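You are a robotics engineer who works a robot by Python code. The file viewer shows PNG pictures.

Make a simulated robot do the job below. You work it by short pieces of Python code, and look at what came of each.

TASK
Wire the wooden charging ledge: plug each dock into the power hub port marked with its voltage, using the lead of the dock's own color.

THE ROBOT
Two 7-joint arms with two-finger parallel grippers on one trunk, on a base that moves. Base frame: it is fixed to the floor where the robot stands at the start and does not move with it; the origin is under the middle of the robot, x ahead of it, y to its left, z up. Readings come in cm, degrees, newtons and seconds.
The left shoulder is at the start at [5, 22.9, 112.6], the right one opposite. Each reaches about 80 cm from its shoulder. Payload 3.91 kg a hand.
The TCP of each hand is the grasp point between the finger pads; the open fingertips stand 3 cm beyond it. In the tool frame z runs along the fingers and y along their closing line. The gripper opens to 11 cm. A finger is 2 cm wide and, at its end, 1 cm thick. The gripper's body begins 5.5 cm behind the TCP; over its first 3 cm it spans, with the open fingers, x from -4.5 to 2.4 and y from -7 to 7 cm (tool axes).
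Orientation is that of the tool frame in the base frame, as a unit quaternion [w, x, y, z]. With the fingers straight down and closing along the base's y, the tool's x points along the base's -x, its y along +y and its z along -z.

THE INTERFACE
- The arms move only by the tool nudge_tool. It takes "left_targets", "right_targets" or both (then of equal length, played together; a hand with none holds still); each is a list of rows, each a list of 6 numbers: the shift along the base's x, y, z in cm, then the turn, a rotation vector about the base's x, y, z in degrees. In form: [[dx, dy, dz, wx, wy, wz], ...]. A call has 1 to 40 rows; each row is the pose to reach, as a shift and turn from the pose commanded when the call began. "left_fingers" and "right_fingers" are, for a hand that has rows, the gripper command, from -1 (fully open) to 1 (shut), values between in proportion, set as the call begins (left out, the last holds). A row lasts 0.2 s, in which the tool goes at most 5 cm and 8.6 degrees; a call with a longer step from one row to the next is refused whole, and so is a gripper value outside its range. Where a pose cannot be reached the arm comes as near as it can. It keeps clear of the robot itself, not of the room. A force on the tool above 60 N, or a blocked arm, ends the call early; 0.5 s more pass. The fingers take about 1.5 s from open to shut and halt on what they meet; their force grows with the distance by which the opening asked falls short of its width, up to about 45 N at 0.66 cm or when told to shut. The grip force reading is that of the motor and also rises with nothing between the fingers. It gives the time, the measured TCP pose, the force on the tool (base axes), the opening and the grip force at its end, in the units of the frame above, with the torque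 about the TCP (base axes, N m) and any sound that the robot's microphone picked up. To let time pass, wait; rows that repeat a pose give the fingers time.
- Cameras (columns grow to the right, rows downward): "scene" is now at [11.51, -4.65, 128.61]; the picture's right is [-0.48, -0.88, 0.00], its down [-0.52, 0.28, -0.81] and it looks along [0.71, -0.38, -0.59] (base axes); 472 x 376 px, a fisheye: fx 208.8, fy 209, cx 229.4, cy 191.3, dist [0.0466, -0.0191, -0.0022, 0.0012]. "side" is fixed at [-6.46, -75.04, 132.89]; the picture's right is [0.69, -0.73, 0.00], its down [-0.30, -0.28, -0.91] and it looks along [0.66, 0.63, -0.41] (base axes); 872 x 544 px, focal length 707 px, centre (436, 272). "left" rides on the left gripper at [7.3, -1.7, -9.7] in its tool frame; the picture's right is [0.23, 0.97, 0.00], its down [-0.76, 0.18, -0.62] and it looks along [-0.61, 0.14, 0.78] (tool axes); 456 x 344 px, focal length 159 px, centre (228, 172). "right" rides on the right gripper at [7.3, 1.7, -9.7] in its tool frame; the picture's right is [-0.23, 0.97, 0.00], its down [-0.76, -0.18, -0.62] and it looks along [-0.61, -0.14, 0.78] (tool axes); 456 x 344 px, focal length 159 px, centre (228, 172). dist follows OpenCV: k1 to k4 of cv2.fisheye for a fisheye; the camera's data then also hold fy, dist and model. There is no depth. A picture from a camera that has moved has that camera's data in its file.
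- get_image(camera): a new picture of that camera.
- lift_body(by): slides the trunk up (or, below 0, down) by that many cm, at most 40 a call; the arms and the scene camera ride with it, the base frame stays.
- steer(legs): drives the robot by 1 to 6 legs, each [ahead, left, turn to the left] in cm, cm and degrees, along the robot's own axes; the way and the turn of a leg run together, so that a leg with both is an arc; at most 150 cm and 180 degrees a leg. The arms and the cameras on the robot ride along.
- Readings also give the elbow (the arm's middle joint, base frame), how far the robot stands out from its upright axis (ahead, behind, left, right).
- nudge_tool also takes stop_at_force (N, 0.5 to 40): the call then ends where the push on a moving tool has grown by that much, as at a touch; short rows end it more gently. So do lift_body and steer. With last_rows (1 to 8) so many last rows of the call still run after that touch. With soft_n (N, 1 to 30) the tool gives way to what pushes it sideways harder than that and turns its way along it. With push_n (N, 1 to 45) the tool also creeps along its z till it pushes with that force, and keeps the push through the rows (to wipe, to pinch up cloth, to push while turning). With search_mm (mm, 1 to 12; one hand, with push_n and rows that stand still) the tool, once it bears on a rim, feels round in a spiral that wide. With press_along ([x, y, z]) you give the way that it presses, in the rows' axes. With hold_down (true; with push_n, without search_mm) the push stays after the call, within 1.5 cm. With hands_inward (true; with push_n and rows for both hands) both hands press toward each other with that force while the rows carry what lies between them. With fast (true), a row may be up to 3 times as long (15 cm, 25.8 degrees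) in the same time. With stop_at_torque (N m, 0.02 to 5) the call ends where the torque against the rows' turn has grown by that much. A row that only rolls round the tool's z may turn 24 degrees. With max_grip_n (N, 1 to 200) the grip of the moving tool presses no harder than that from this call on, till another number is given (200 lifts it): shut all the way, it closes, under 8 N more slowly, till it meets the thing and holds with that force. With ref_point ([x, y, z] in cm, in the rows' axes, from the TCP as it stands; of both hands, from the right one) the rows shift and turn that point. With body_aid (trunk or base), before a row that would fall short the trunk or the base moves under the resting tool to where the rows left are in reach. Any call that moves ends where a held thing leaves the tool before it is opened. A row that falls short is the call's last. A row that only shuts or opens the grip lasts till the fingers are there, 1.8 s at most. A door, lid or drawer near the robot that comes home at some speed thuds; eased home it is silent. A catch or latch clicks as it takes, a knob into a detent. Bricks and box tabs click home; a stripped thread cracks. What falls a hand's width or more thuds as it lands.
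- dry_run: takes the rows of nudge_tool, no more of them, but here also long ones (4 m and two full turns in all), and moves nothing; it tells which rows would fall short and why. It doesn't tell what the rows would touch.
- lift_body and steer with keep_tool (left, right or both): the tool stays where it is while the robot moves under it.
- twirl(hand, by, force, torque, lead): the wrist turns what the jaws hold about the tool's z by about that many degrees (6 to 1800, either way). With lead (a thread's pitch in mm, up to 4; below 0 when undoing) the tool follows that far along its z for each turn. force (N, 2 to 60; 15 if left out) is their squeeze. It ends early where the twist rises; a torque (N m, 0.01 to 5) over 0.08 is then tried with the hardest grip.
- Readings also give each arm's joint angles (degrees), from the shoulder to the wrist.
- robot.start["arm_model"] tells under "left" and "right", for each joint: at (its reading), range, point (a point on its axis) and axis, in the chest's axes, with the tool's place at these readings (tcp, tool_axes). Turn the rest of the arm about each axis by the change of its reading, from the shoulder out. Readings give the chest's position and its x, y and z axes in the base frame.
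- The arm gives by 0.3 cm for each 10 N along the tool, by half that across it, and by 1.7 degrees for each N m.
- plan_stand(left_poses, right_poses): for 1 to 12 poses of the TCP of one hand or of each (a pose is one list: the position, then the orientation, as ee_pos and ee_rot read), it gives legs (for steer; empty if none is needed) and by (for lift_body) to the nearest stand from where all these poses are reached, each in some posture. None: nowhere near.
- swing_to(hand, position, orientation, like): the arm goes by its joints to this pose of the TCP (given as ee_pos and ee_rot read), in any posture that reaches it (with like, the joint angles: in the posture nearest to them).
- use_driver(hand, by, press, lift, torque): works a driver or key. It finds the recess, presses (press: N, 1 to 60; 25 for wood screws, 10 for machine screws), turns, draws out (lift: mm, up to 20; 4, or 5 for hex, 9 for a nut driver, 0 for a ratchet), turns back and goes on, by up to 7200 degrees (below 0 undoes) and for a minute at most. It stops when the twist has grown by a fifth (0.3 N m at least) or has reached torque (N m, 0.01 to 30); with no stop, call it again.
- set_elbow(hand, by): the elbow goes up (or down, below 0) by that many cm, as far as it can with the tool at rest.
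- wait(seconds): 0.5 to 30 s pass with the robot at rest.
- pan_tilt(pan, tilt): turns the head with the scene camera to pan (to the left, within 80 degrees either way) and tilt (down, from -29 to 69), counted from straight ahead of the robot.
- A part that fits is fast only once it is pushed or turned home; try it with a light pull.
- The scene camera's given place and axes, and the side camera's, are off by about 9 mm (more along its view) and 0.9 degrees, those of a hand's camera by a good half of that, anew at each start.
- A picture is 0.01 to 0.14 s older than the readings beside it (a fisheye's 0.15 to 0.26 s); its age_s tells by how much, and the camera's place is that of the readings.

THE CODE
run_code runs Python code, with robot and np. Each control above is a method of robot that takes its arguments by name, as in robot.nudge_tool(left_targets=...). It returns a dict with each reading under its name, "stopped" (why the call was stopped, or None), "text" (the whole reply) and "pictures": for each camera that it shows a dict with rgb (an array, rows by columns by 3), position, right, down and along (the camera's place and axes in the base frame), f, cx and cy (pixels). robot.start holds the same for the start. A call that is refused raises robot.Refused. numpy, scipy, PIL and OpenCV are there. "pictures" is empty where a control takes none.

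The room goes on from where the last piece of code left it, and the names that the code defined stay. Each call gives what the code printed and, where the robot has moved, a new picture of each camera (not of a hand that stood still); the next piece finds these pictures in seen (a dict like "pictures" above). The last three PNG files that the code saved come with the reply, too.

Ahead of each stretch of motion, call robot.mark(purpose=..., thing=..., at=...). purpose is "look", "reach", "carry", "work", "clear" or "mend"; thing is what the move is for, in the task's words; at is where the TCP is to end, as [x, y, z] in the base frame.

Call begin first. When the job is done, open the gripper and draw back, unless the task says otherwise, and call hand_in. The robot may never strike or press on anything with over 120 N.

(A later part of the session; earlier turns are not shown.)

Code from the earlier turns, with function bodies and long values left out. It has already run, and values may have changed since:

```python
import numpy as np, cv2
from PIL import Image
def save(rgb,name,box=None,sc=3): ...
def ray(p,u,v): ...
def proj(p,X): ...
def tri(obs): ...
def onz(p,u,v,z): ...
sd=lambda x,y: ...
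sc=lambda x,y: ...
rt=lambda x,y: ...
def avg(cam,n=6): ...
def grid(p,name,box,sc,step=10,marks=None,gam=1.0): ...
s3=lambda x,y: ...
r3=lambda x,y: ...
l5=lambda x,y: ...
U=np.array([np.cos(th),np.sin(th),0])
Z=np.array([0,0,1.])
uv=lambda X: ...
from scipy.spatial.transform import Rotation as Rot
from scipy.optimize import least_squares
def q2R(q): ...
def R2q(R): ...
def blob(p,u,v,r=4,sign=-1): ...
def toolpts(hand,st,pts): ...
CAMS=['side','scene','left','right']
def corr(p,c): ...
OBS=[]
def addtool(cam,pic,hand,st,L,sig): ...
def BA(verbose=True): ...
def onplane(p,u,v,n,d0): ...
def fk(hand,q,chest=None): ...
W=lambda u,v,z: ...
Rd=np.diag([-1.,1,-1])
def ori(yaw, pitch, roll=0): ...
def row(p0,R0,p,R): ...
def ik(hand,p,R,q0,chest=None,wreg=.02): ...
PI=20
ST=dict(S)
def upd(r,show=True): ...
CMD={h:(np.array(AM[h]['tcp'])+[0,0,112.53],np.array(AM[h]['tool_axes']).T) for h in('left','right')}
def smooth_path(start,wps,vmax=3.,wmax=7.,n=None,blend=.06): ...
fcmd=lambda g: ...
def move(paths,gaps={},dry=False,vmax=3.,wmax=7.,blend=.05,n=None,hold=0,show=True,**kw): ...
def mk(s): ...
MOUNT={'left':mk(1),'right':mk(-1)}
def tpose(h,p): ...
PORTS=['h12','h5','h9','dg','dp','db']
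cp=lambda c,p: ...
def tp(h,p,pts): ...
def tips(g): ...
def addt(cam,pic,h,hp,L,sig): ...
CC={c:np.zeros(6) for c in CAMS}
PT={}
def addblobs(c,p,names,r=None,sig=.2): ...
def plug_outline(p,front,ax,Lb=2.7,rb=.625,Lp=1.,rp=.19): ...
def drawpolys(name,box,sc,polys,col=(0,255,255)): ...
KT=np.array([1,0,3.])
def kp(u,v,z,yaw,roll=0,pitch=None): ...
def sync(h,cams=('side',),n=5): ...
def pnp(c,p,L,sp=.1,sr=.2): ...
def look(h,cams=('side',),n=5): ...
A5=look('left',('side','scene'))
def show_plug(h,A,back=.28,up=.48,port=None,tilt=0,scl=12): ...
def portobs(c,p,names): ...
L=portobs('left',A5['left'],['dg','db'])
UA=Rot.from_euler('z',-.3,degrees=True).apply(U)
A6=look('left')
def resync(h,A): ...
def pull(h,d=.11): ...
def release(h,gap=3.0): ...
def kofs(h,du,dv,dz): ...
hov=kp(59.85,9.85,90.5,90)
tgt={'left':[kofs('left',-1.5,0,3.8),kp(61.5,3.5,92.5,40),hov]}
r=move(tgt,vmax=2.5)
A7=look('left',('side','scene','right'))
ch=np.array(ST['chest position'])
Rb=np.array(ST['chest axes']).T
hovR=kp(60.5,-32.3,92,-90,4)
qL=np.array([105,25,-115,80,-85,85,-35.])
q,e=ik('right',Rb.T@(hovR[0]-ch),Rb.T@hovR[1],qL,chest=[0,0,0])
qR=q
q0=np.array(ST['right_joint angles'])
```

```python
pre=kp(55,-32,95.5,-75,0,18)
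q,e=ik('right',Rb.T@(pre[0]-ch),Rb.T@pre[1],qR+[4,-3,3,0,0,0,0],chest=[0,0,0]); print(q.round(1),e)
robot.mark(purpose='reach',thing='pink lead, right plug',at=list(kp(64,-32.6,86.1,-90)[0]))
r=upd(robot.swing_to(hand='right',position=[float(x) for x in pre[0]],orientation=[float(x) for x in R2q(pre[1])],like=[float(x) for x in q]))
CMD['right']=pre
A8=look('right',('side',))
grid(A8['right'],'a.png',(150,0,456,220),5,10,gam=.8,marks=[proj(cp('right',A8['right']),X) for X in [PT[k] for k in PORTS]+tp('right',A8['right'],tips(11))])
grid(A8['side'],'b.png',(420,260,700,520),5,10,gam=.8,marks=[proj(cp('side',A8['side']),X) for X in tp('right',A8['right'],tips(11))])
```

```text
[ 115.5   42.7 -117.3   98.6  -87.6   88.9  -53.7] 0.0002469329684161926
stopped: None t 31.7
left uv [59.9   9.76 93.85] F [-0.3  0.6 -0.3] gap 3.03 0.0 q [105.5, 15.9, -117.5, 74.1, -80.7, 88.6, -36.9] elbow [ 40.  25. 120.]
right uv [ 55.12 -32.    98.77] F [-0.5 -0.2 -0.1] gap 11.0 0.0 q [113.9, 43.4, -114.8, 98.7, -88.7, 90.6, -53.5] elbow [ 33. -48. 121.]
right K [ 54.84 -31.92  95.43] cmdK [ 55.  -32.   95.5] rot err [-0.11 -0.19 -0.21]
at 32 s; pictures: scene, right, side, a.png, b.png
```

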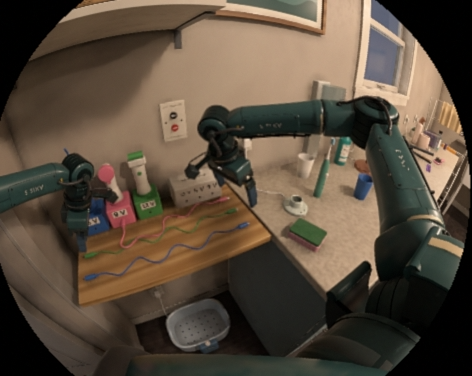

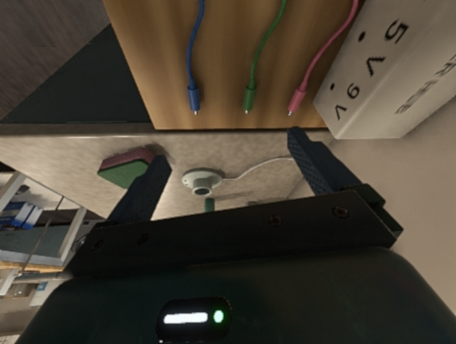

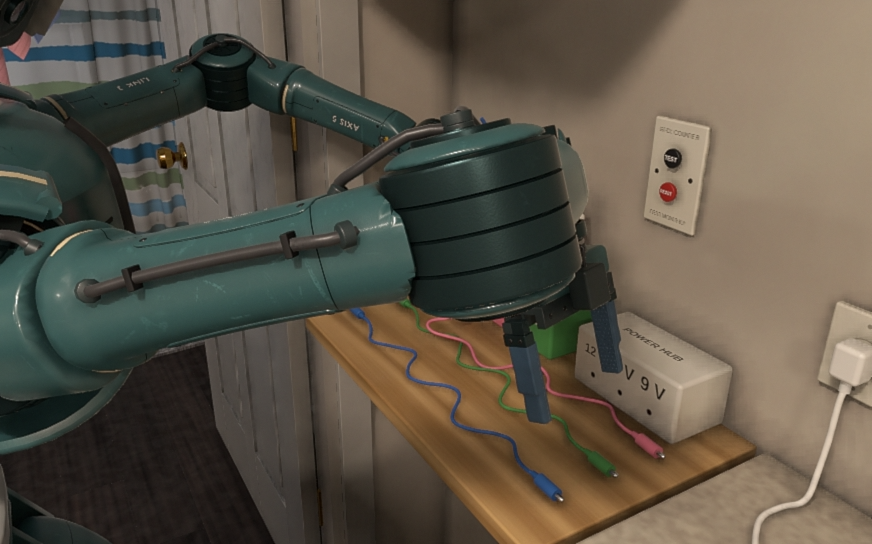

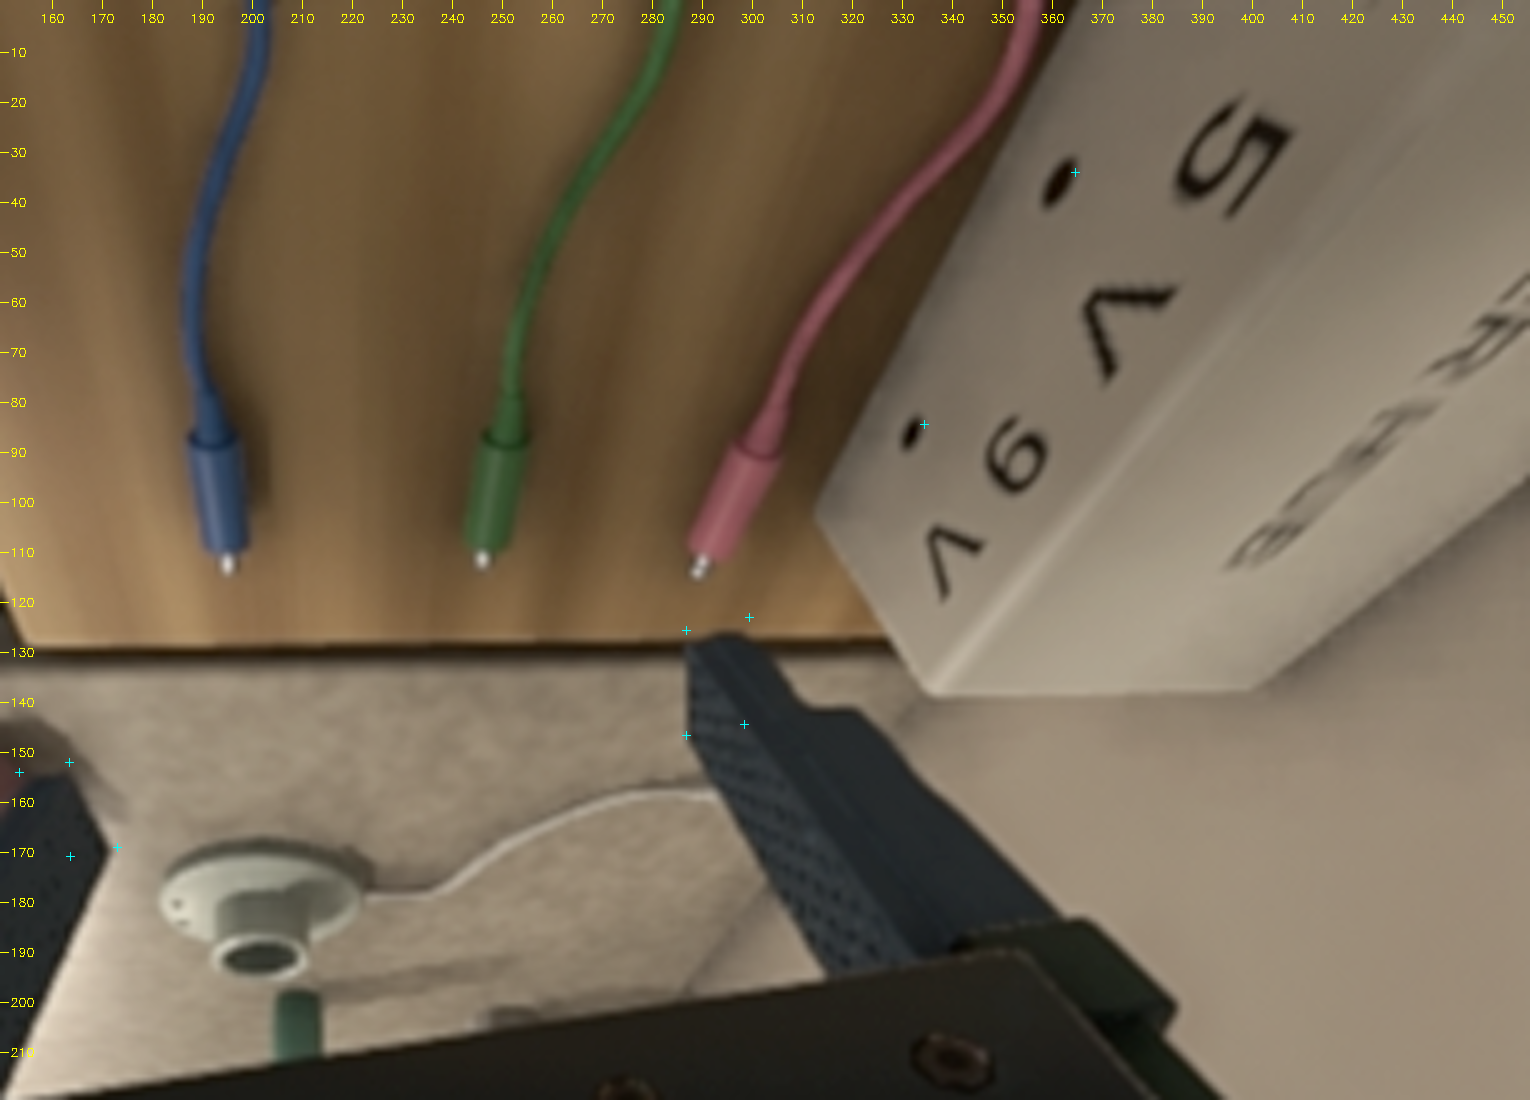

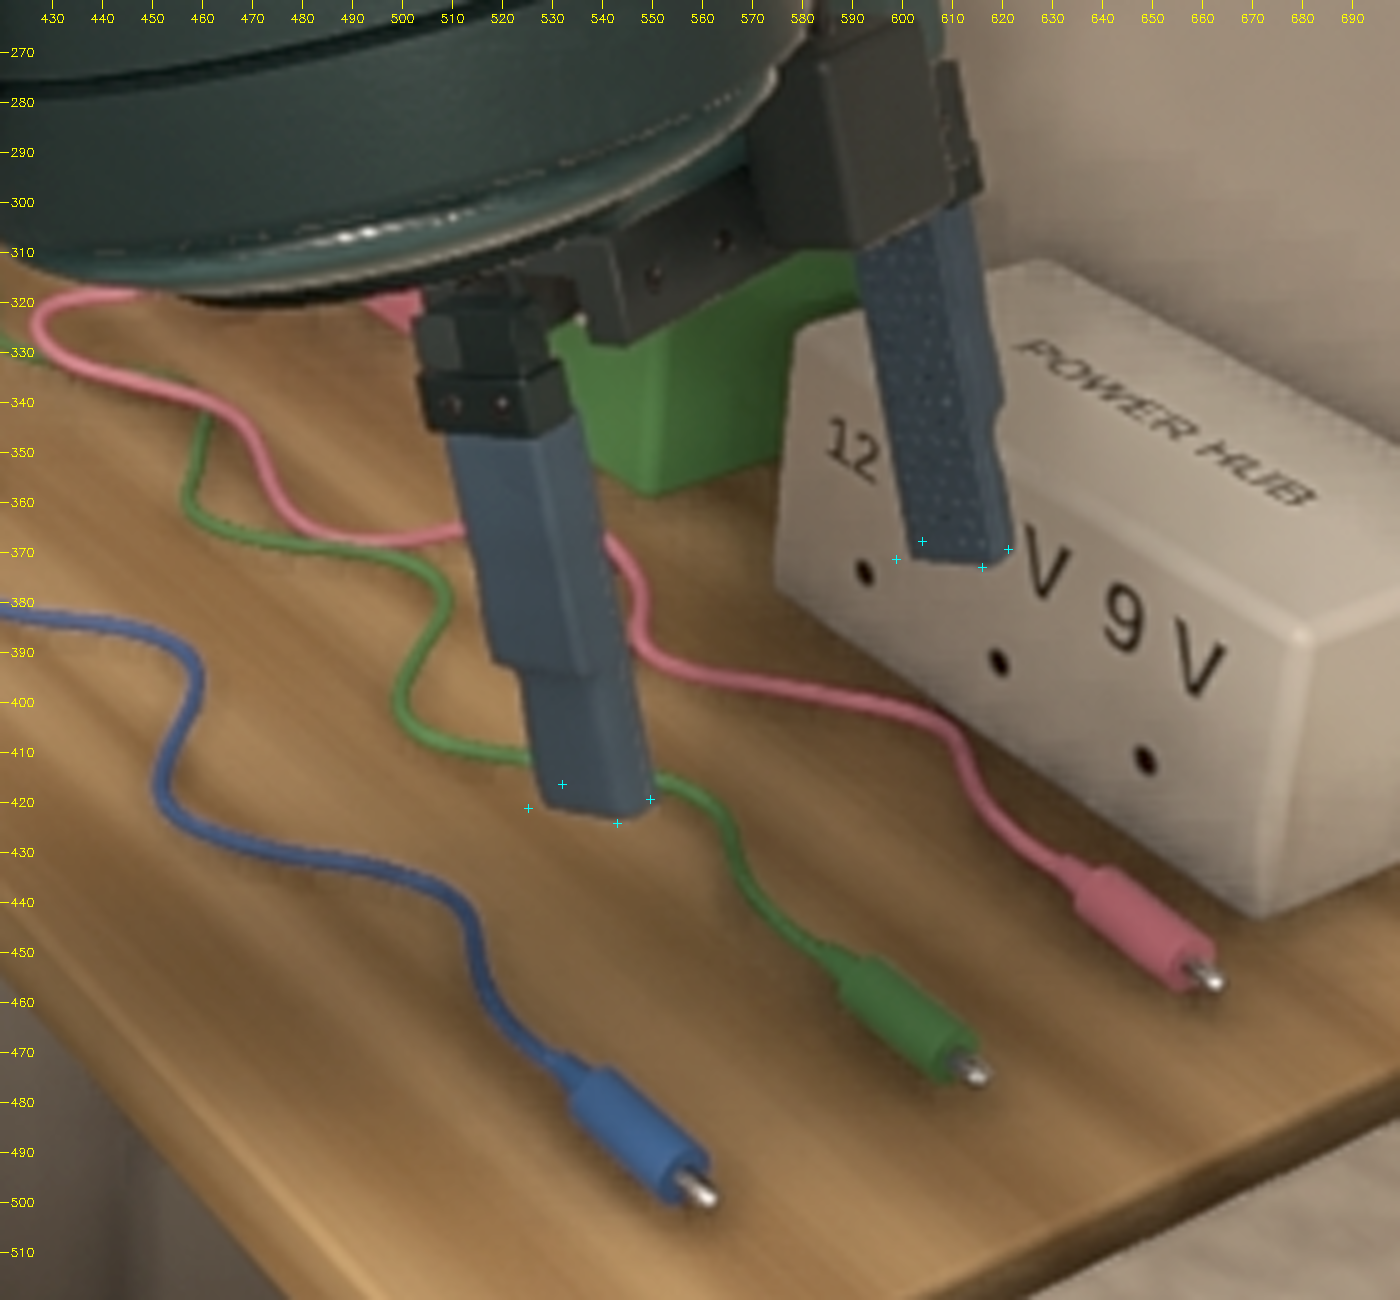

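```python
def withpose(h,p,T):
    t,R=T; q=dict(p); q['position']=t+R@MOUNT[h][0]; q['right'],q['down'],q['along']=(R@MOUNT[h][1]).T; q['sig']=(.035,.08); return q
def BA(verbose=True,show=None):
    names=sorted({o[2] for o in OBS if isinstance(o[2],str)})
    for n in names:
        if n not in PT: PT[n]=tri([(cp(o[0],o[1]),*o[3]) for o in OBS if isinstance(o[2],str) and o[2]==n])[0]
    pics={}
    for o in OBS:
        if o[0]!='side' and isinstance(o[2],str): pics.setdefault(id(o[1]),(len(pics),o[1]))
    n0=24+3*len(names); ni={n:24+3*i for i,n in enumerate(names)}
    x0=np.concatenate([CC[c] for c in CAMS]+[PT[n] for n in names]+[np.zeros(6*len(pics))])
    sg0=np.concatenate([np.repeat(p.get('sig',(.08,.15)),3) for i,p in pics.values()])
    def f(x):
        r=[];cache={}
        for c,p,n,w,s in OBS:
            i=CAMS.index(c); st=isinstance(n,str); key=(id(p),st)
            if key not in cache:
                cc=x[6*i:6*i+6]
                if st and id(p) in pics: j=n0+6*pics[id(p)][0]; cc=cc+x[j:j+6]
                cache[key]=corr(p,cc)
            r.append((proj(cache[key],x[ni[n]:ni[n]+3] if st else n)-w)/s)
        r+= [x[:12]/.6,x[12:24]/.35,x[n0:]/sg0]
        zz=np.array([x[ni[k]+2] for k in PORTS]); r.append((zz-zz.mean())/.01)
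        return np.concatenate(r)
    s=least_squares(f,x0,max_nfev=6); x=s.x
    sg=np.sqrt(np.diag(np.linalg.inv(s.jac.T@s.jac)))
    for i,c in enumerate(CAMS): CC[c]=x[6*i:6*i+6]
    for n in names: PT[n]=x[ni[n]:ni[n]+3]
    if verbose:
        print('chi2',2*s.cost,len(s.fun)-len(x))
        for i,c in enumerate(CAMS): print(c,CC[c].round(2),sg[6*i:6*i+6].round(2))
        for n in (show or names): print(n,uv(PT[n]).round(2),sg[ni[n]:ni[n]+3].round(2))
    return s
p5=withpose('left',A5['left'],A5['cmd'])
for k,b,s_ in L: OBS.append(('left',p5,k,b,.25))
OBS.append(('left',p5,'h12',np.array([4.2,126]),.7))
for k,w in [('lb1',(282.7,191)),('lb4',(319,197)),('lb3',(323,216.5))]: OBS.append(('left',p5,k,np.array(w,float),1.))
p8=withpose('right',A8['right'],A8['cmd'])
OBS.append(('right',p8,'h5',blob(p8,361.3,36,7),.3)); OBS.append(('right',p8,'h9',blob(p8,332,86.3,5),.3)); print(OBS[-2][3],OBS[-1][3])
for n,a,b in [('bRr',(192.6,86.6),(538.7,478.8)),('bRf',(194.8,107.8),(555.8,494.5)),('gRr',(251,86.8),(592.7,456.3)),('gRf',(246.9,107.6),(610.3,470.5)),('pRr',(301.2,89),(639,438.3)),('pRf',(291.7,109),(657.2,451.7))]:
    OBS.append(('right',p8,n,np.array(a),.5)); OBS.append(('side',A8['side'],n,np.array(b),.4))
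t,R=A8['cmd']
for tt,w in [((1,-6.5,3),(527.8,421)),((-1,-6.5,3),(545.5,424)),((-1,-5.5,3),(551.5,419.5)),((1,5.5,3),(601.8,371.5)),((-1,5.5,3),(617.5,373)),((-1,6.5,3),(622.3,369.5))]:
    OBS.append(('side',A8['side'],t+R@np.array(tt),np.array(w),1.))
s=BA(show=PORTS+['bRr','bRf','gRr','gRf','pRr','pRf','gLr','gLf','bLr','bLf','cFL'])
for c,p,nm,box in [('right',p8,'a.png',(170,60,350,140)),('side',A8['side'],'b.png',(520,400,690,510))]:
    grid(p,nm,box,9,10,gam=.8,marks=[proj(cp(c,p),PT['h9'])])
    for k in ['pR','gR','bR']:
        m=(PT[k+'f']+PT[k+'r'])/2; a=PT[k+'f']-PT[k+'r']; a[2]=0; a/=np.linalg.norm(a)
        drawpolys(nm,box,9,plug_outline(cp(c,p),m+1.3*a,a,Lb=2.6,rb=.63,Lp=.95))
print('hub top',uv(onplane(cp('side',A8['side']),680,386,U,uv(PT['h9'])[0]+.1)).round(2),uv(tri([(cp('side',A8['side']),680,386),(cp('right',p8),337.5,137)])[0]).round(2))
```

```text
[361.36760748  36.1613044 ] [331.86830379  86.30406157]
chi2 114.93666463215503 209
side [ 0.36  0.79 -0.6   0.99  0.46 -0.26] [0.06 0.06 0.08 0.04 0.05 0.06]
scene [ 0.36 -0.53 -1.06  0.07 -0.   -0.62] [0.21 0.15 0.1  0.19 0.23 0.13]
left [-0.29  0.07 -0.58 -0.41 -0.33 -0.09] [0.05 0.05 0.05 0.16 0.14 0.1 ]
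right [0.23 0.08 0.12 0.17 0.29 0.12] [0.06 0.05 0.06 0.14 0.14 0.12]
h12 [ 67.97 -21.99  88.35] [0.05 0.03 0.04]
h5 [ 67.94 -26.48  88.35] [0.05 0.03 0.04]
h9 [ 67.9  -30.97  88.34] [0.05 0.04 0.04]
dg [ 68.06 -10.    88.35] [0.05 0.03 0.04]
dp [68.12 -1.03 88.35] [0.06 0.04 0.04]
db [68.19  7.98 88.35] [0.06 0.04 0.04]
bRr [ 52.02 -32.05  86.57] [0.06 0.05 0.06]
bRf [ 51.93 -34.76  86.67] [0.06 0.05 0.07]
gRr [ 59.04 -32.06  86.54] [0.06 0.05 0.07]
gRf [ 58.9  -34.77  86.68] [0.07 0.05 0.07]
pRr [ 65.44 -32.26  86.55] [0.07 0.05 0.07]
pRf [ 65.24 -35.    86.68] [0.07 0.05 0.07]
gLr [59.78  9.41 86.67] [0.09 0.1  0.1 ]
gLf [59.89 12.22 86.59] [0.1  0.12 0.11]
bLr [52.25  9.53 86.66] [0.08 0.09 0.08]
bLf [52.31 12.16 86.63] [0.08 0.11 0.09]
cFL [45.85 15.   85.88] [0.09 0.11 0.12]
hub top [ 68.   -34.35  93.42] [ 68.25 -34.16  93.23]
at 32 s; pictures: a.png, b.png
```

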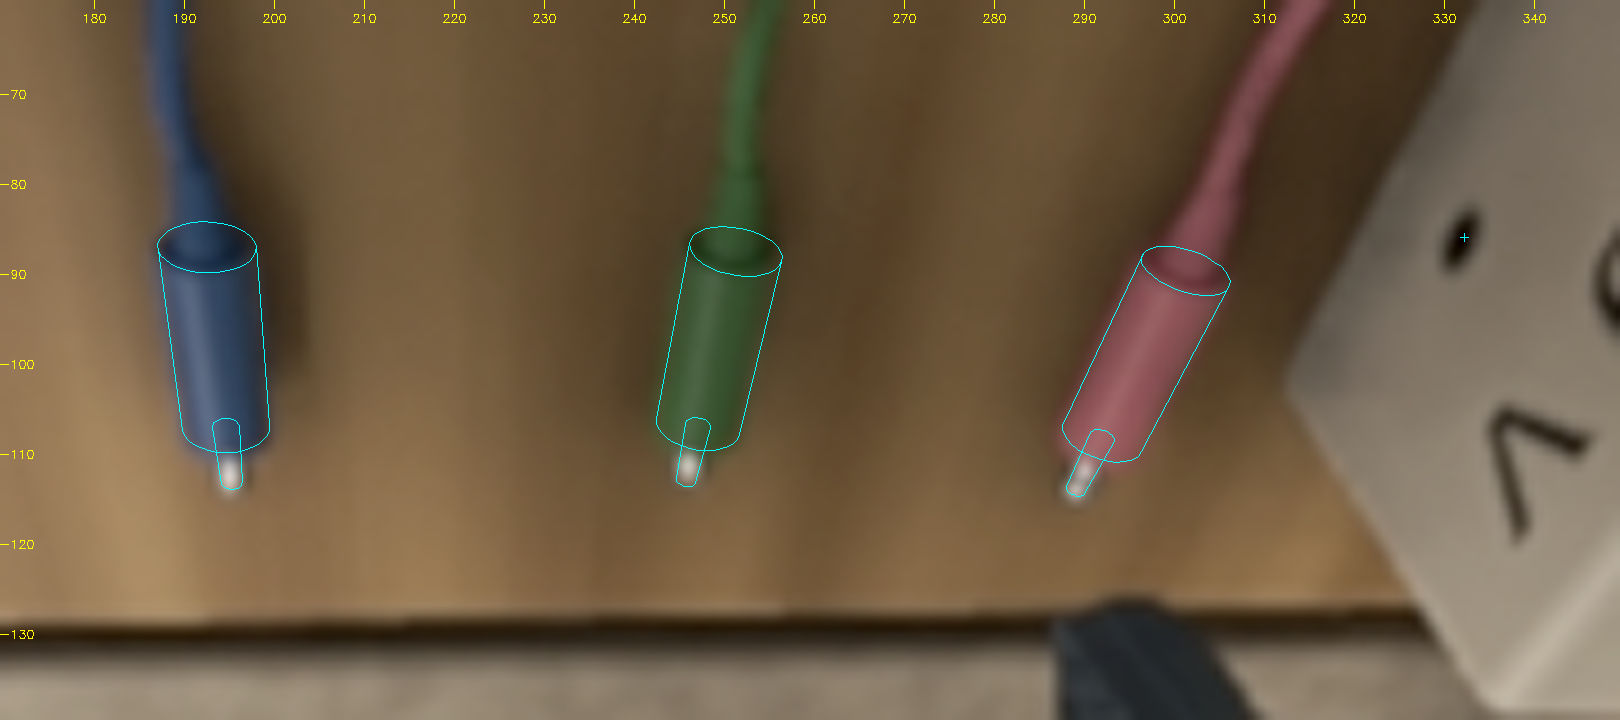

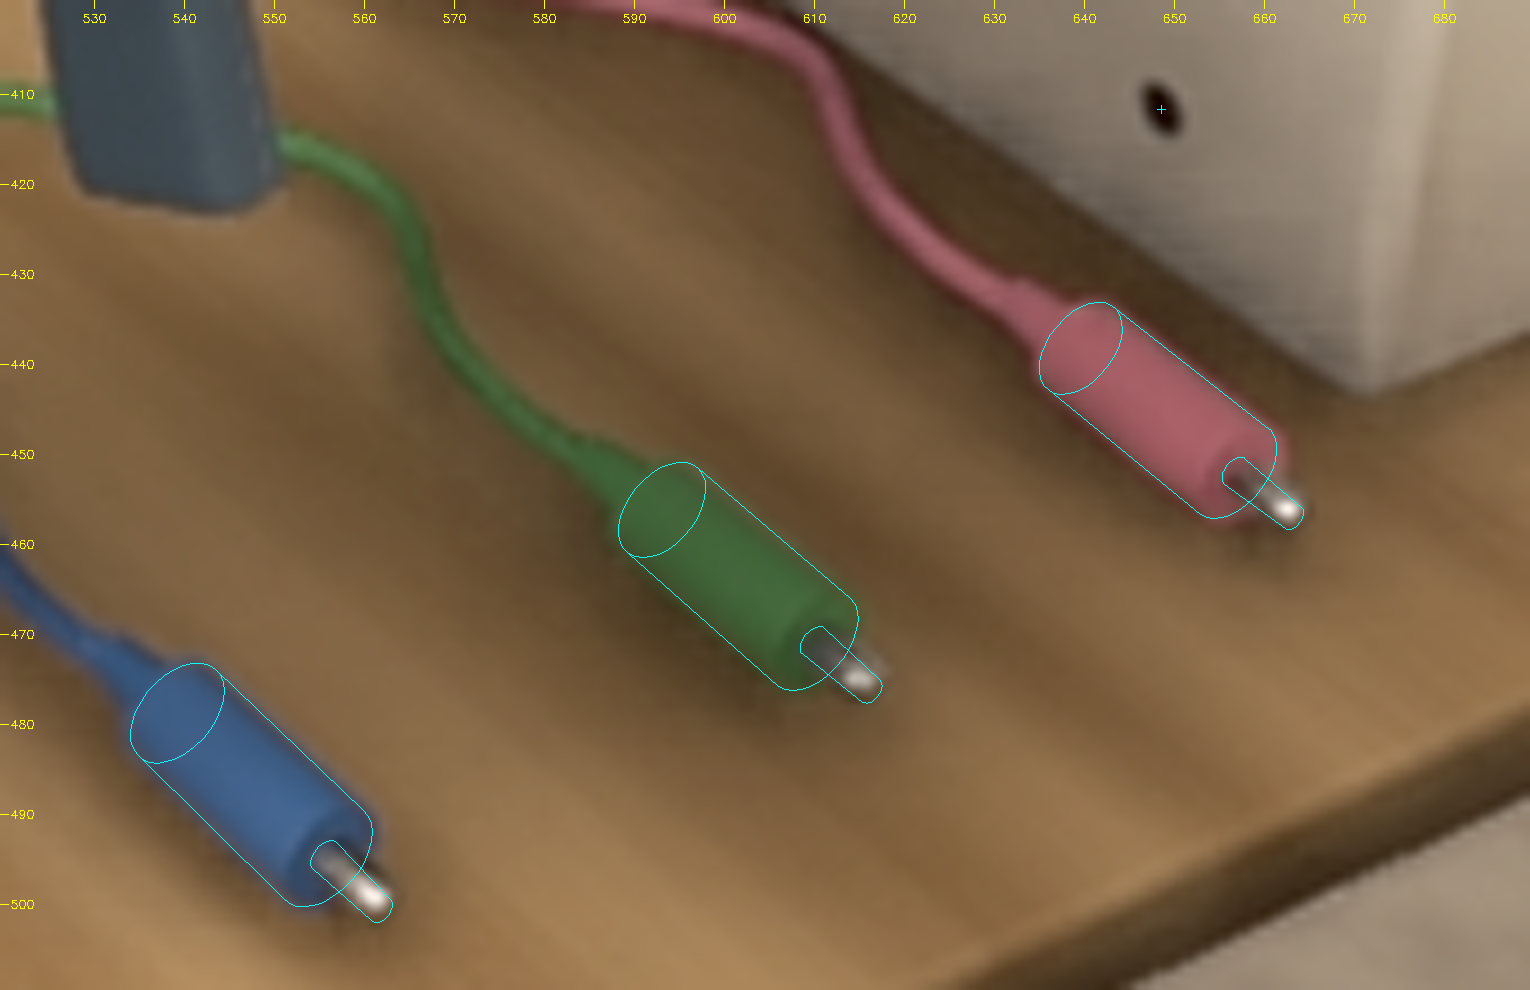

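```python
tgt={'right':[kp(62.5,-32.5,92,-90,3),kp(64.66,-32.6,87.8,-90.5,3)]}
move({'right':tgt['right']+[kp(64.7,-32.6,86.1,-90.5,3),kp(62,-31,90,-45),kp(65.8,-31,87.9,0)]},dry=True)
r=move(tgt,{'right':3.0},vmax=1.6)
A9=look('right')
p9=withpose('right',A9['right'],A9['cmd'])
grid(p9,'a.png',(170,60,350,190),8,10,gam=.7,marks=[proj(cp('right',p9),X) for X in [PT[k] for k in PT]+tp('right',p9,tips(3))])
grid(A9['side'],'b.png',(560,300,720,480),7,10,gam=.8,marks=[proj(cp('side',A9['side']),X) for X in tp('right',p9,tips(3))])
```

```text
20 every row is in reach
stopped: None t 34.2
left uv [59.91  9.76 93.83] F [ 0.8 -0.5  0. ] gap 3.03 0.0 q [105.5, 15.9, -117.5, 74.1, -80.7, 88.6, -36.9] elbow [ 40.  25. 120.]
right uv [ 64.47 -32.57  90.88] F [ 0.1 -0.1  0.5] gap 3.0 0.0 q [99.7, 28.2, -115.8, 67.4, -91.4, 84.2, -50.4] elbow [ 39. -41. 116.]
right joints allow a turn about the tool's z of : [220.0, -120.0]
right K [ 64.58 -32.46  87.6 ] cmdK [ 64.66 -32.6   87.8 ] rot err [-0.15  0.13 -0.21]
at 34 s; pictures: scene, right, side, a.png, b.png
```

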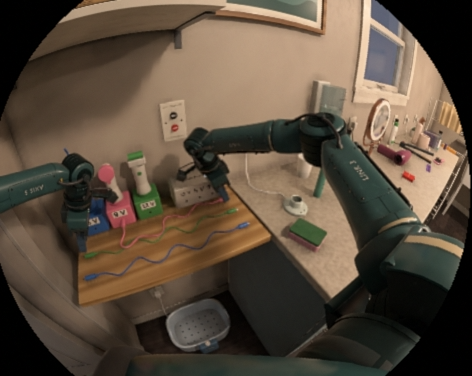

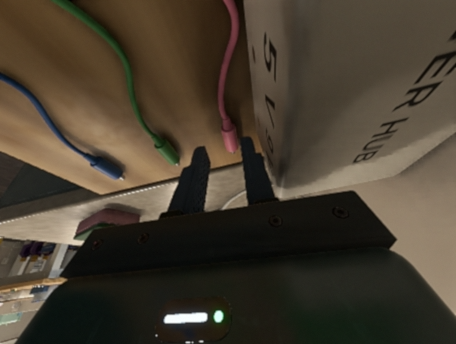

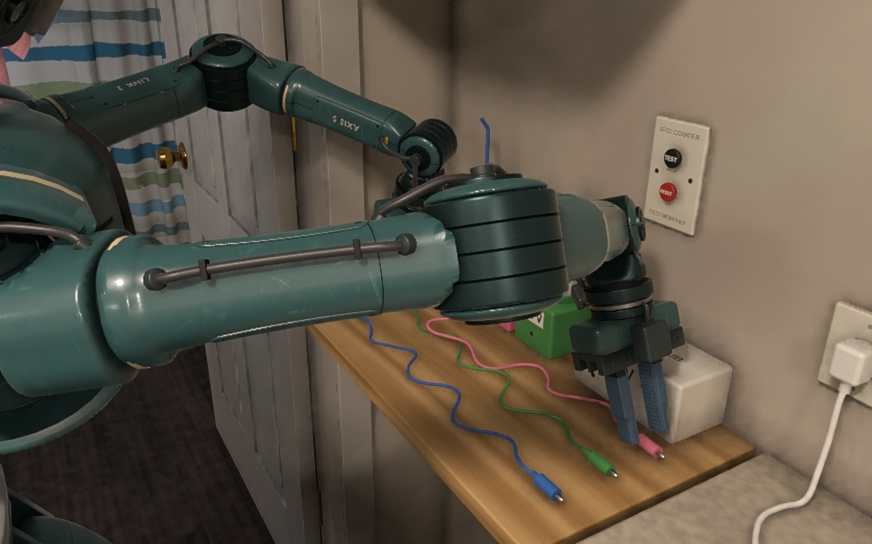

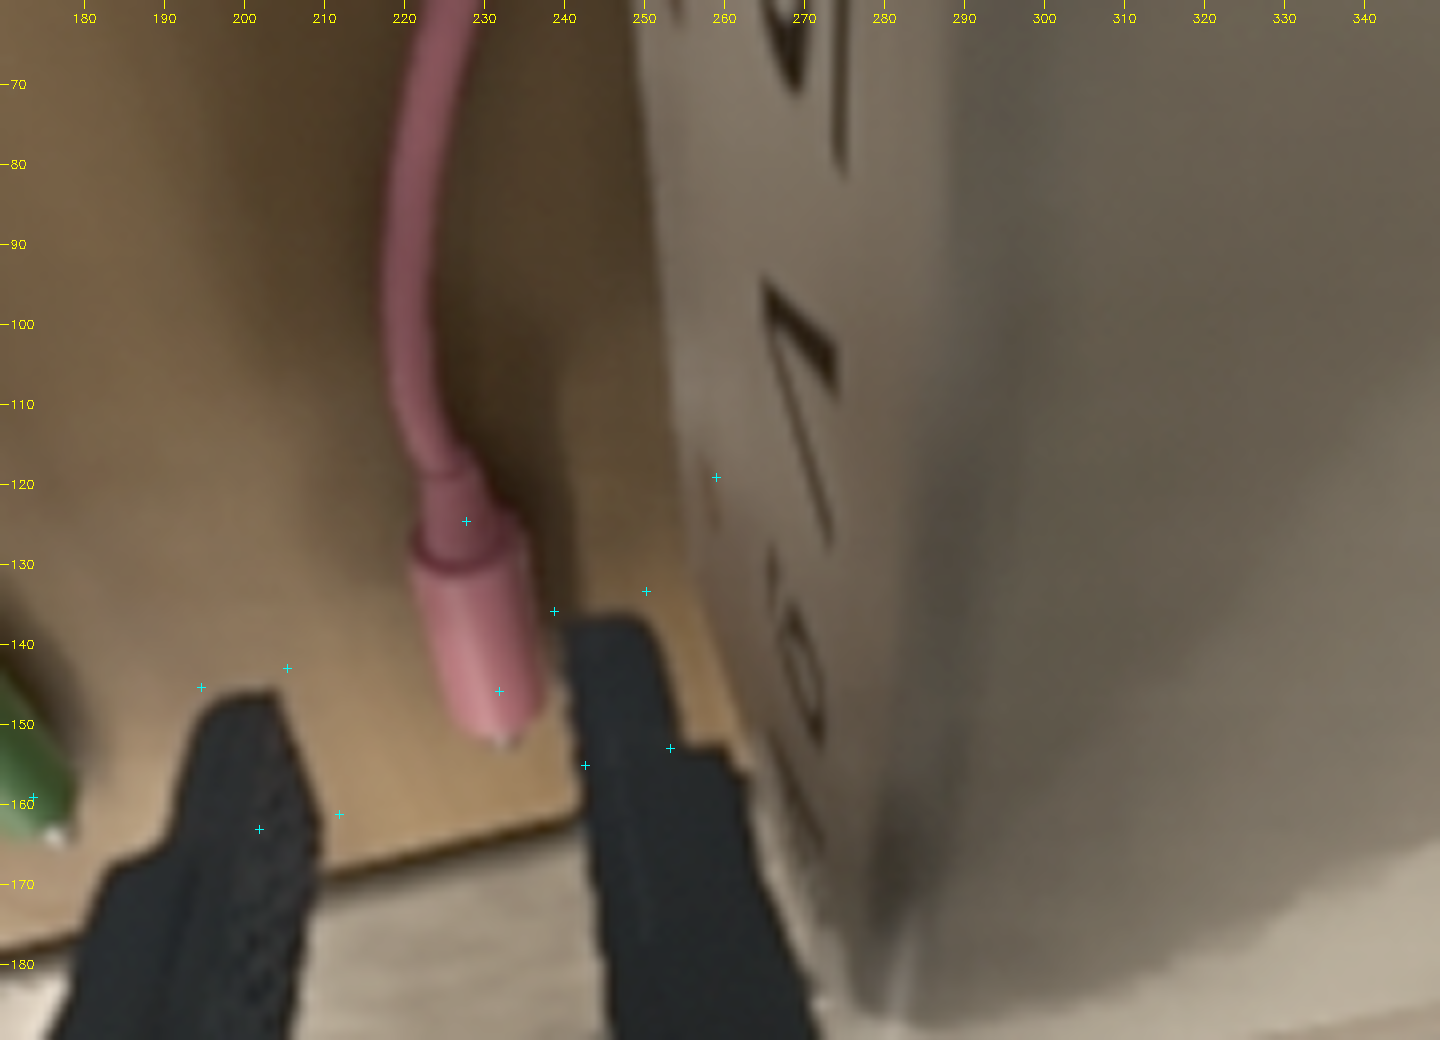

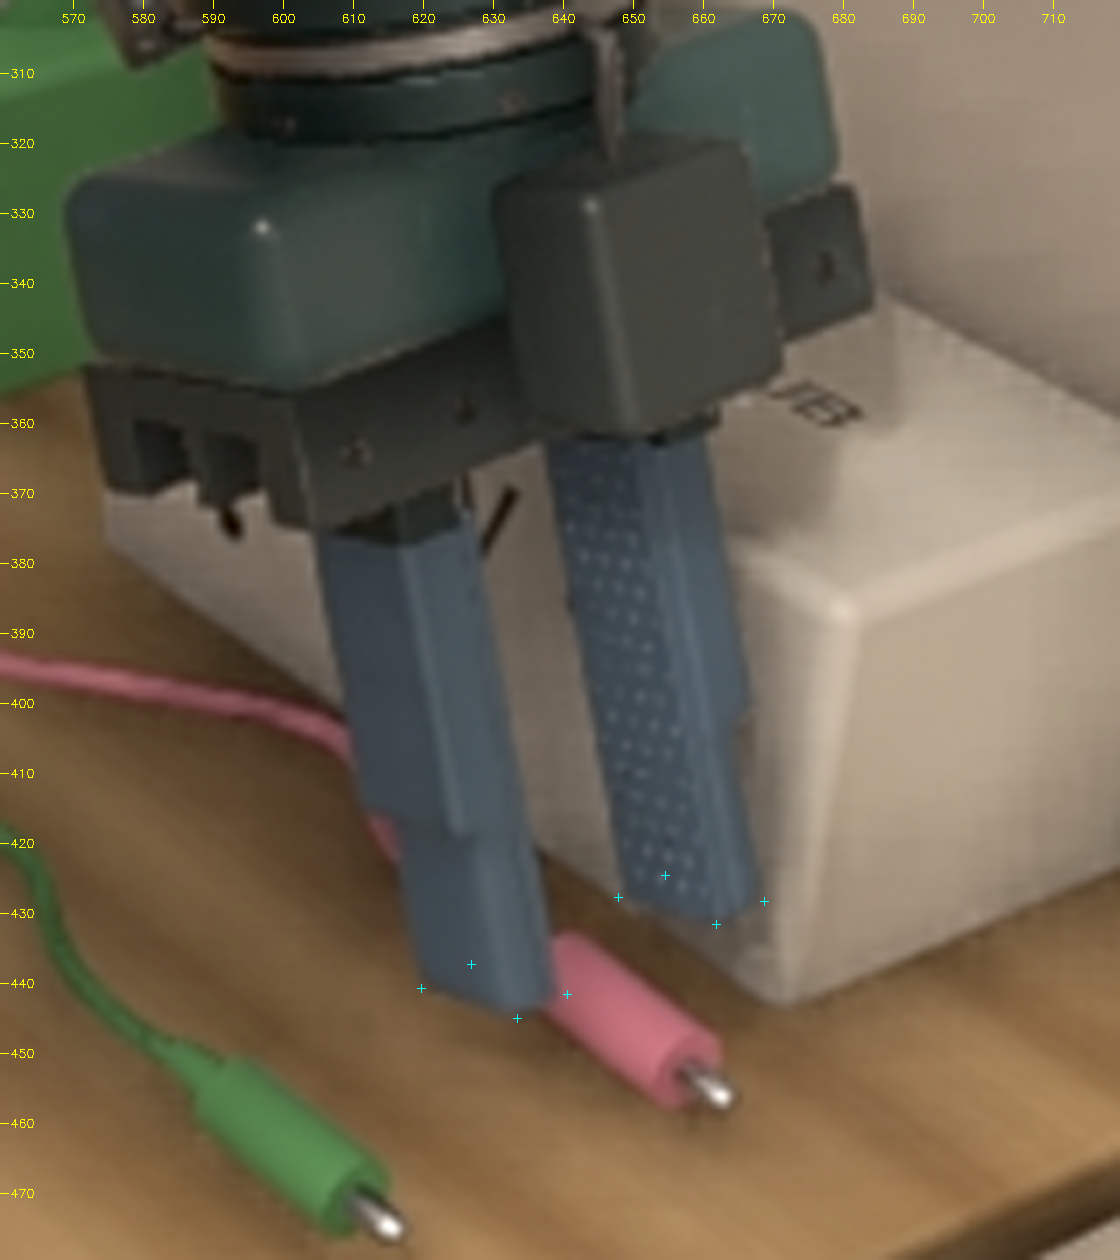

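```python
r=move({'right':[kp(64.77,-32.66,86.24,-90.5,2.7)]},vmax=.7,stop_at_force=3)
if r['stopped'] is None:
    r=upd(robot.nudge_tool(right_targets=[[0]*6],right_fingers=1))
A10=look('right')
def plug_outline(p,front,ax,Lb=2.7,rb=.63,Lp=.92,rp=.19):
    ax=ax/np.linalg.norm(ax); e1=np.cross(ax,Z);e1/=np.linalg.norm(e1);e2=np.cross(ax,e1)
    ring=lambda s,r:np.array([proj(p,front+ax*s+r*(np.cos(a)*e1+np.sin(a)*e2)) for a in np.linspace(0,2*np.pi,32)])
    hull=lambda a,b:cv2.convexHull(np.vstack([a,b]).astype(np.float32))[:,0]
    return [hull(ring(0,rb),ring(-Lb,rb)),ring(-Lb,rb),hull(ring(0,rp),ring(Lp,rp*.8))]
def show_plug(h,A,back=.33,up=.45,port=None,tilt=0,scl=11,lat=0):
    t,R=A['cmd']; Rp=R@Rd.T@Rot.from_euler('y',PI,degrees=True).as_matrix()
    ax=Rp[:,0]; rear=t+R@KT-back*ax+up*Rp[:,2]+lat*Rp[:,1]; ax=ax+np.tan(np.radians(tilt))*Rp[:,2]
    print('model rear',uv(rear).round(2),'tip',uv(rear+3.62*ax).round(2),'port',None if port is None else uv(PT[port]).round(2))
    for c,nm,w in [(h,'a.png',42),('side','b.png',42)]:
        p=A[c] if c=='side' else withpose(h,A[c],A['cmd'])
        q=cp(c,p); m=proj(q,rear+2*ax).astype(int); box=(m[0]-w,m[1]-w+8,m[0]+w,m[1]+w-8)
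        grid(A[c],nm,box,scl,10,gam=.7,marks=[proj(q,PT[k]) for k in PORTS])
        drawpolys(nm,box,scl,plug_outline(q,rear+2.7*ax,ax))
        ov=np.array(Image.open(nm)); grid(A[c],nm,box,scl,10,gam=.7); Image.fromarray(np.hstack([np.array(Image.open(nm)),ov])).save(nm)
show_plug('right',A10,back=.36,up=.4)
```

```text
stopped: None t 35.6
left uv [59.9   9.76 93.83] F [-0.5 -0.5  0.7] gap 3.03 0.1 q [105.5, 15.9, -117.5, 74.1, -80.7, 88.6, -36.9] elbow [ 40.  25. 120.]
right uv [ 64.62 -32.59  89.31] F [0.6 1.1 0.1] gap 3.0 0.2 q [98.0, 27.9, -116.1, 66.7, -92.1, 82.7, -50.2] elbow [ 39. -41. 116.]
right joints allow a turn about the tool's z of : [220.0, -120.0]
stopped: None t 36.4
left uv [59.9   9.75 93.83] F [-0.1  0.2 -0.6] gap 3.03 0.1 q [105.5, 15.9, -117.5, 74.1, -80.7, 88.6, -36.9] elbow [ 40.  25. 120.]
right uv [ 64.64 -32.61  89.31] F [-0.1 -0.   0.3] gap 1.13 45.6 q [97.9, 27.8, -115.9, 66.1, -91.7, 83.0, -50.8] elbow [ 39. -41. 115.]
left_mean force : [-0.02, 0.04, 0.08]
right_mean force : [0.22, 0.25, 0.0]
right joints allow a turn about the tool's z of : [220.0, -120.0]
right K [ 64.74 -32.6   86.09] cmdK [ 64.77 -32.66  86.24] rot err [ 0.2   0.17 -0.18]
model rear [ 64.75 -32.3   86.64] tip [ 64.72 -35.92  86.64] port None
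at 36 s; pictures: scene, right, side, a.png, b.png
```

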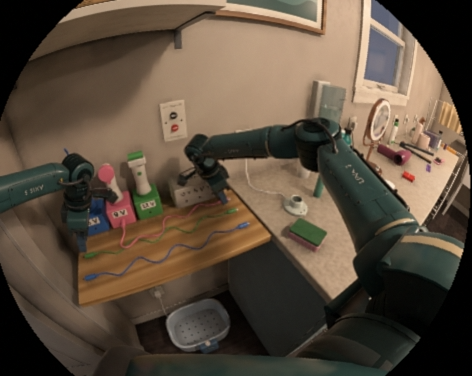

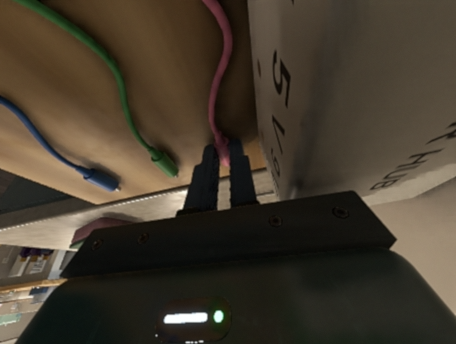

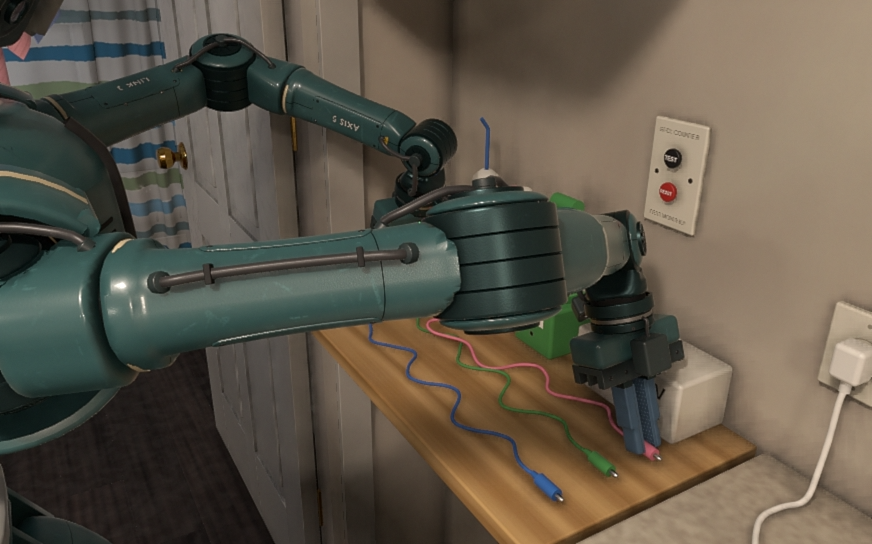

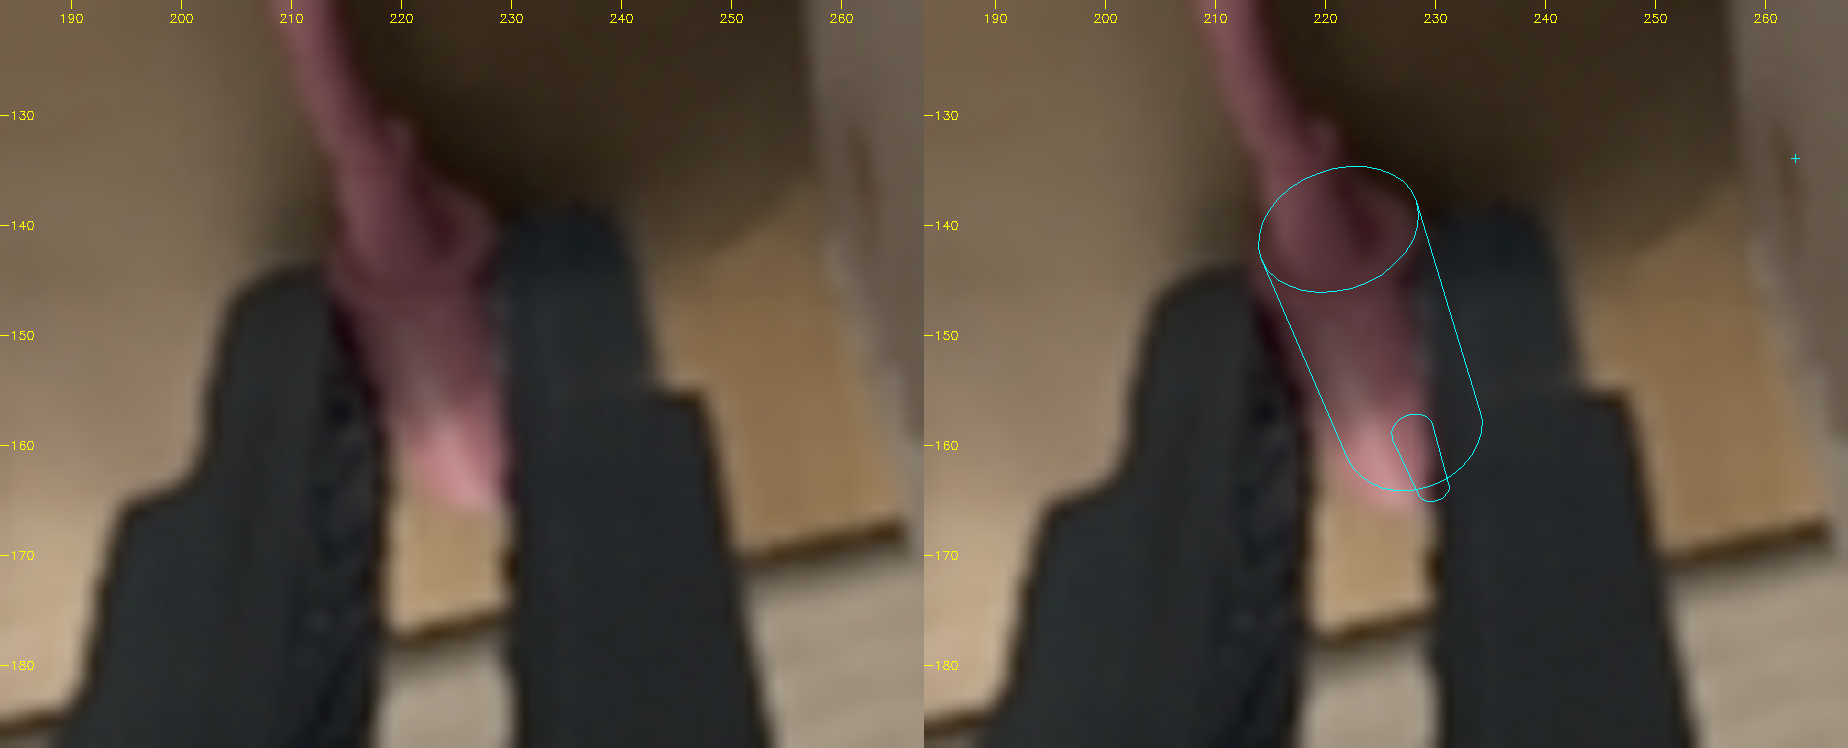

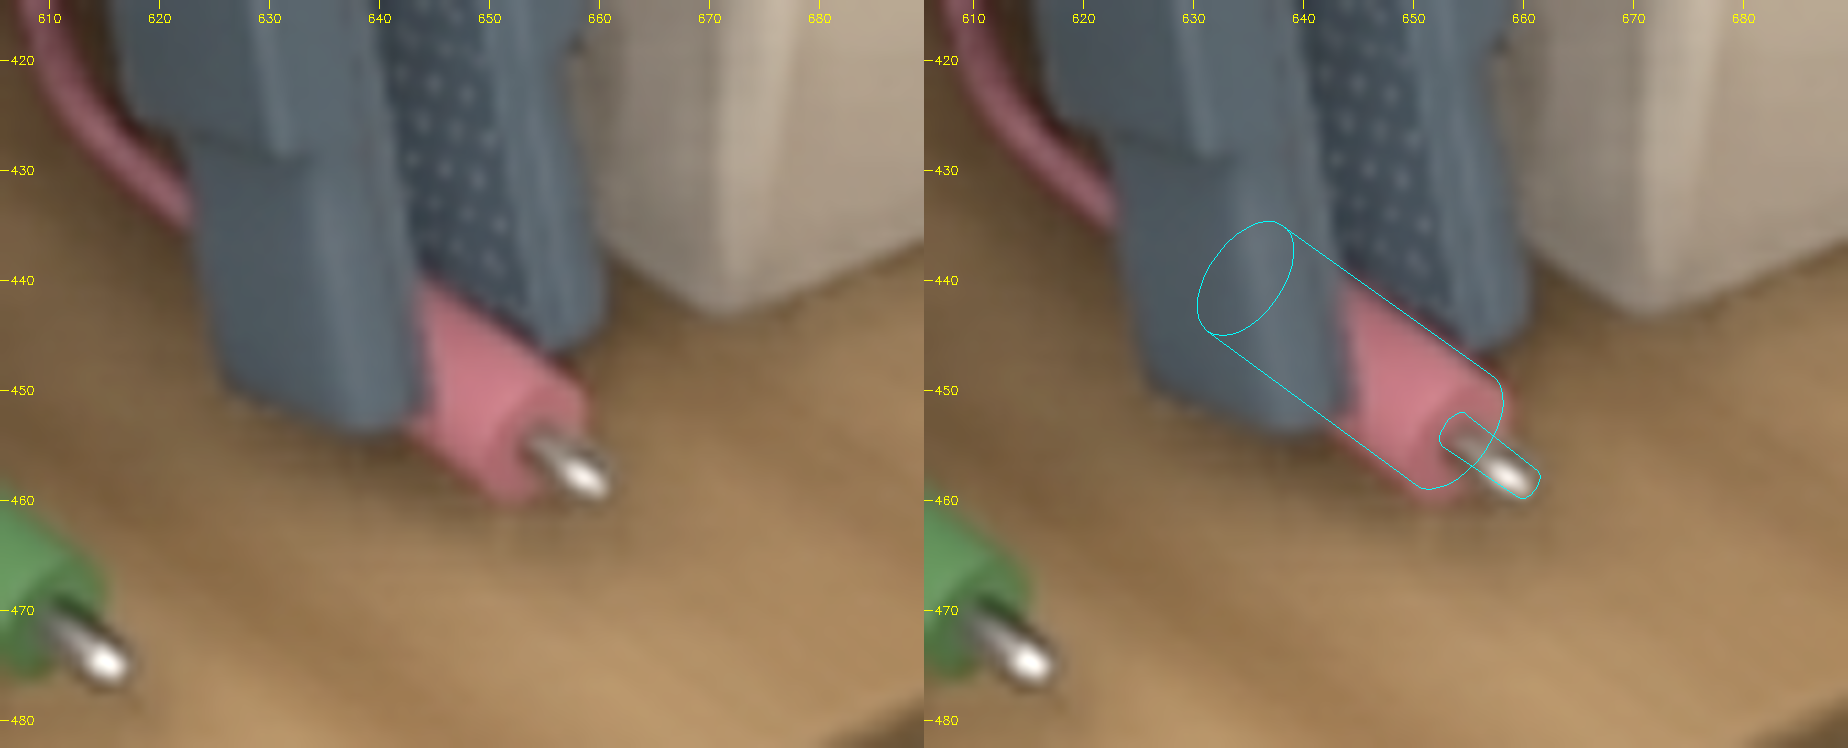

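```python
YI=-.4; UA=Rot.from_euler('z',YI,degrees=True).apply(U)
end=kp(64.0,-30.94,87.95,YI)
robot.mark(purpose='carry',thing='pink lead, plug for the hub 9 V port',at=list(end[0]))
tgt={'right':[kp(63.8,-32.5,89.3,-80),kp(62.6,-31.5,90,-40),kp(62.9,-30.95,88.4,-5),end]}
move(tgt,dry=True)
r=move(tgt,vmax=2.)
A11=look('right')
show_plug('right',A11,back=.32,up=.4,port='h9')
p11=withpose('right',A11['right'],A11['cmd']); L=portobs('right',p11,['h5','h12'])
```

```text
15 every row is in reach
stopped: None t 39.9
left uv [59.9   9.75 93.84] F [0.3 0.2 0.6] gap 3.03 0.0 q [105.4, 15.9, -117.5, 74.1, -80.8, 88.5, -36.9] elbow [ 40.  25. 120.]
right uv [ 64.01 -31.05  91.01] F [-0.9  0.5 -0.7] gap 1.13 45.7 q [102.2, 44.0, -114.9, 87.7, -95.4, 59.8, -133.1] elbow [ 34. -48. 116.]
right joints allow a turn about the tool's z of : [300.0, -30.0]
right K [ 63.99 -30.92  87.93] cmdK [ 64.   -30.94  87.95] rot err [-0.12 -0.09  0.01]
model rear [ 63.68 -30.94  88.35] tip [ 67.3  -30.96  88.35] port [ 67.9  -30.97  88.34]
right h5 [273.95 160.48] [0.28 1.38]
right h12 [320.19 151.91] [0.4  1.51]
at 40 s; pictures: scene, right, side, a.png, b.png
```

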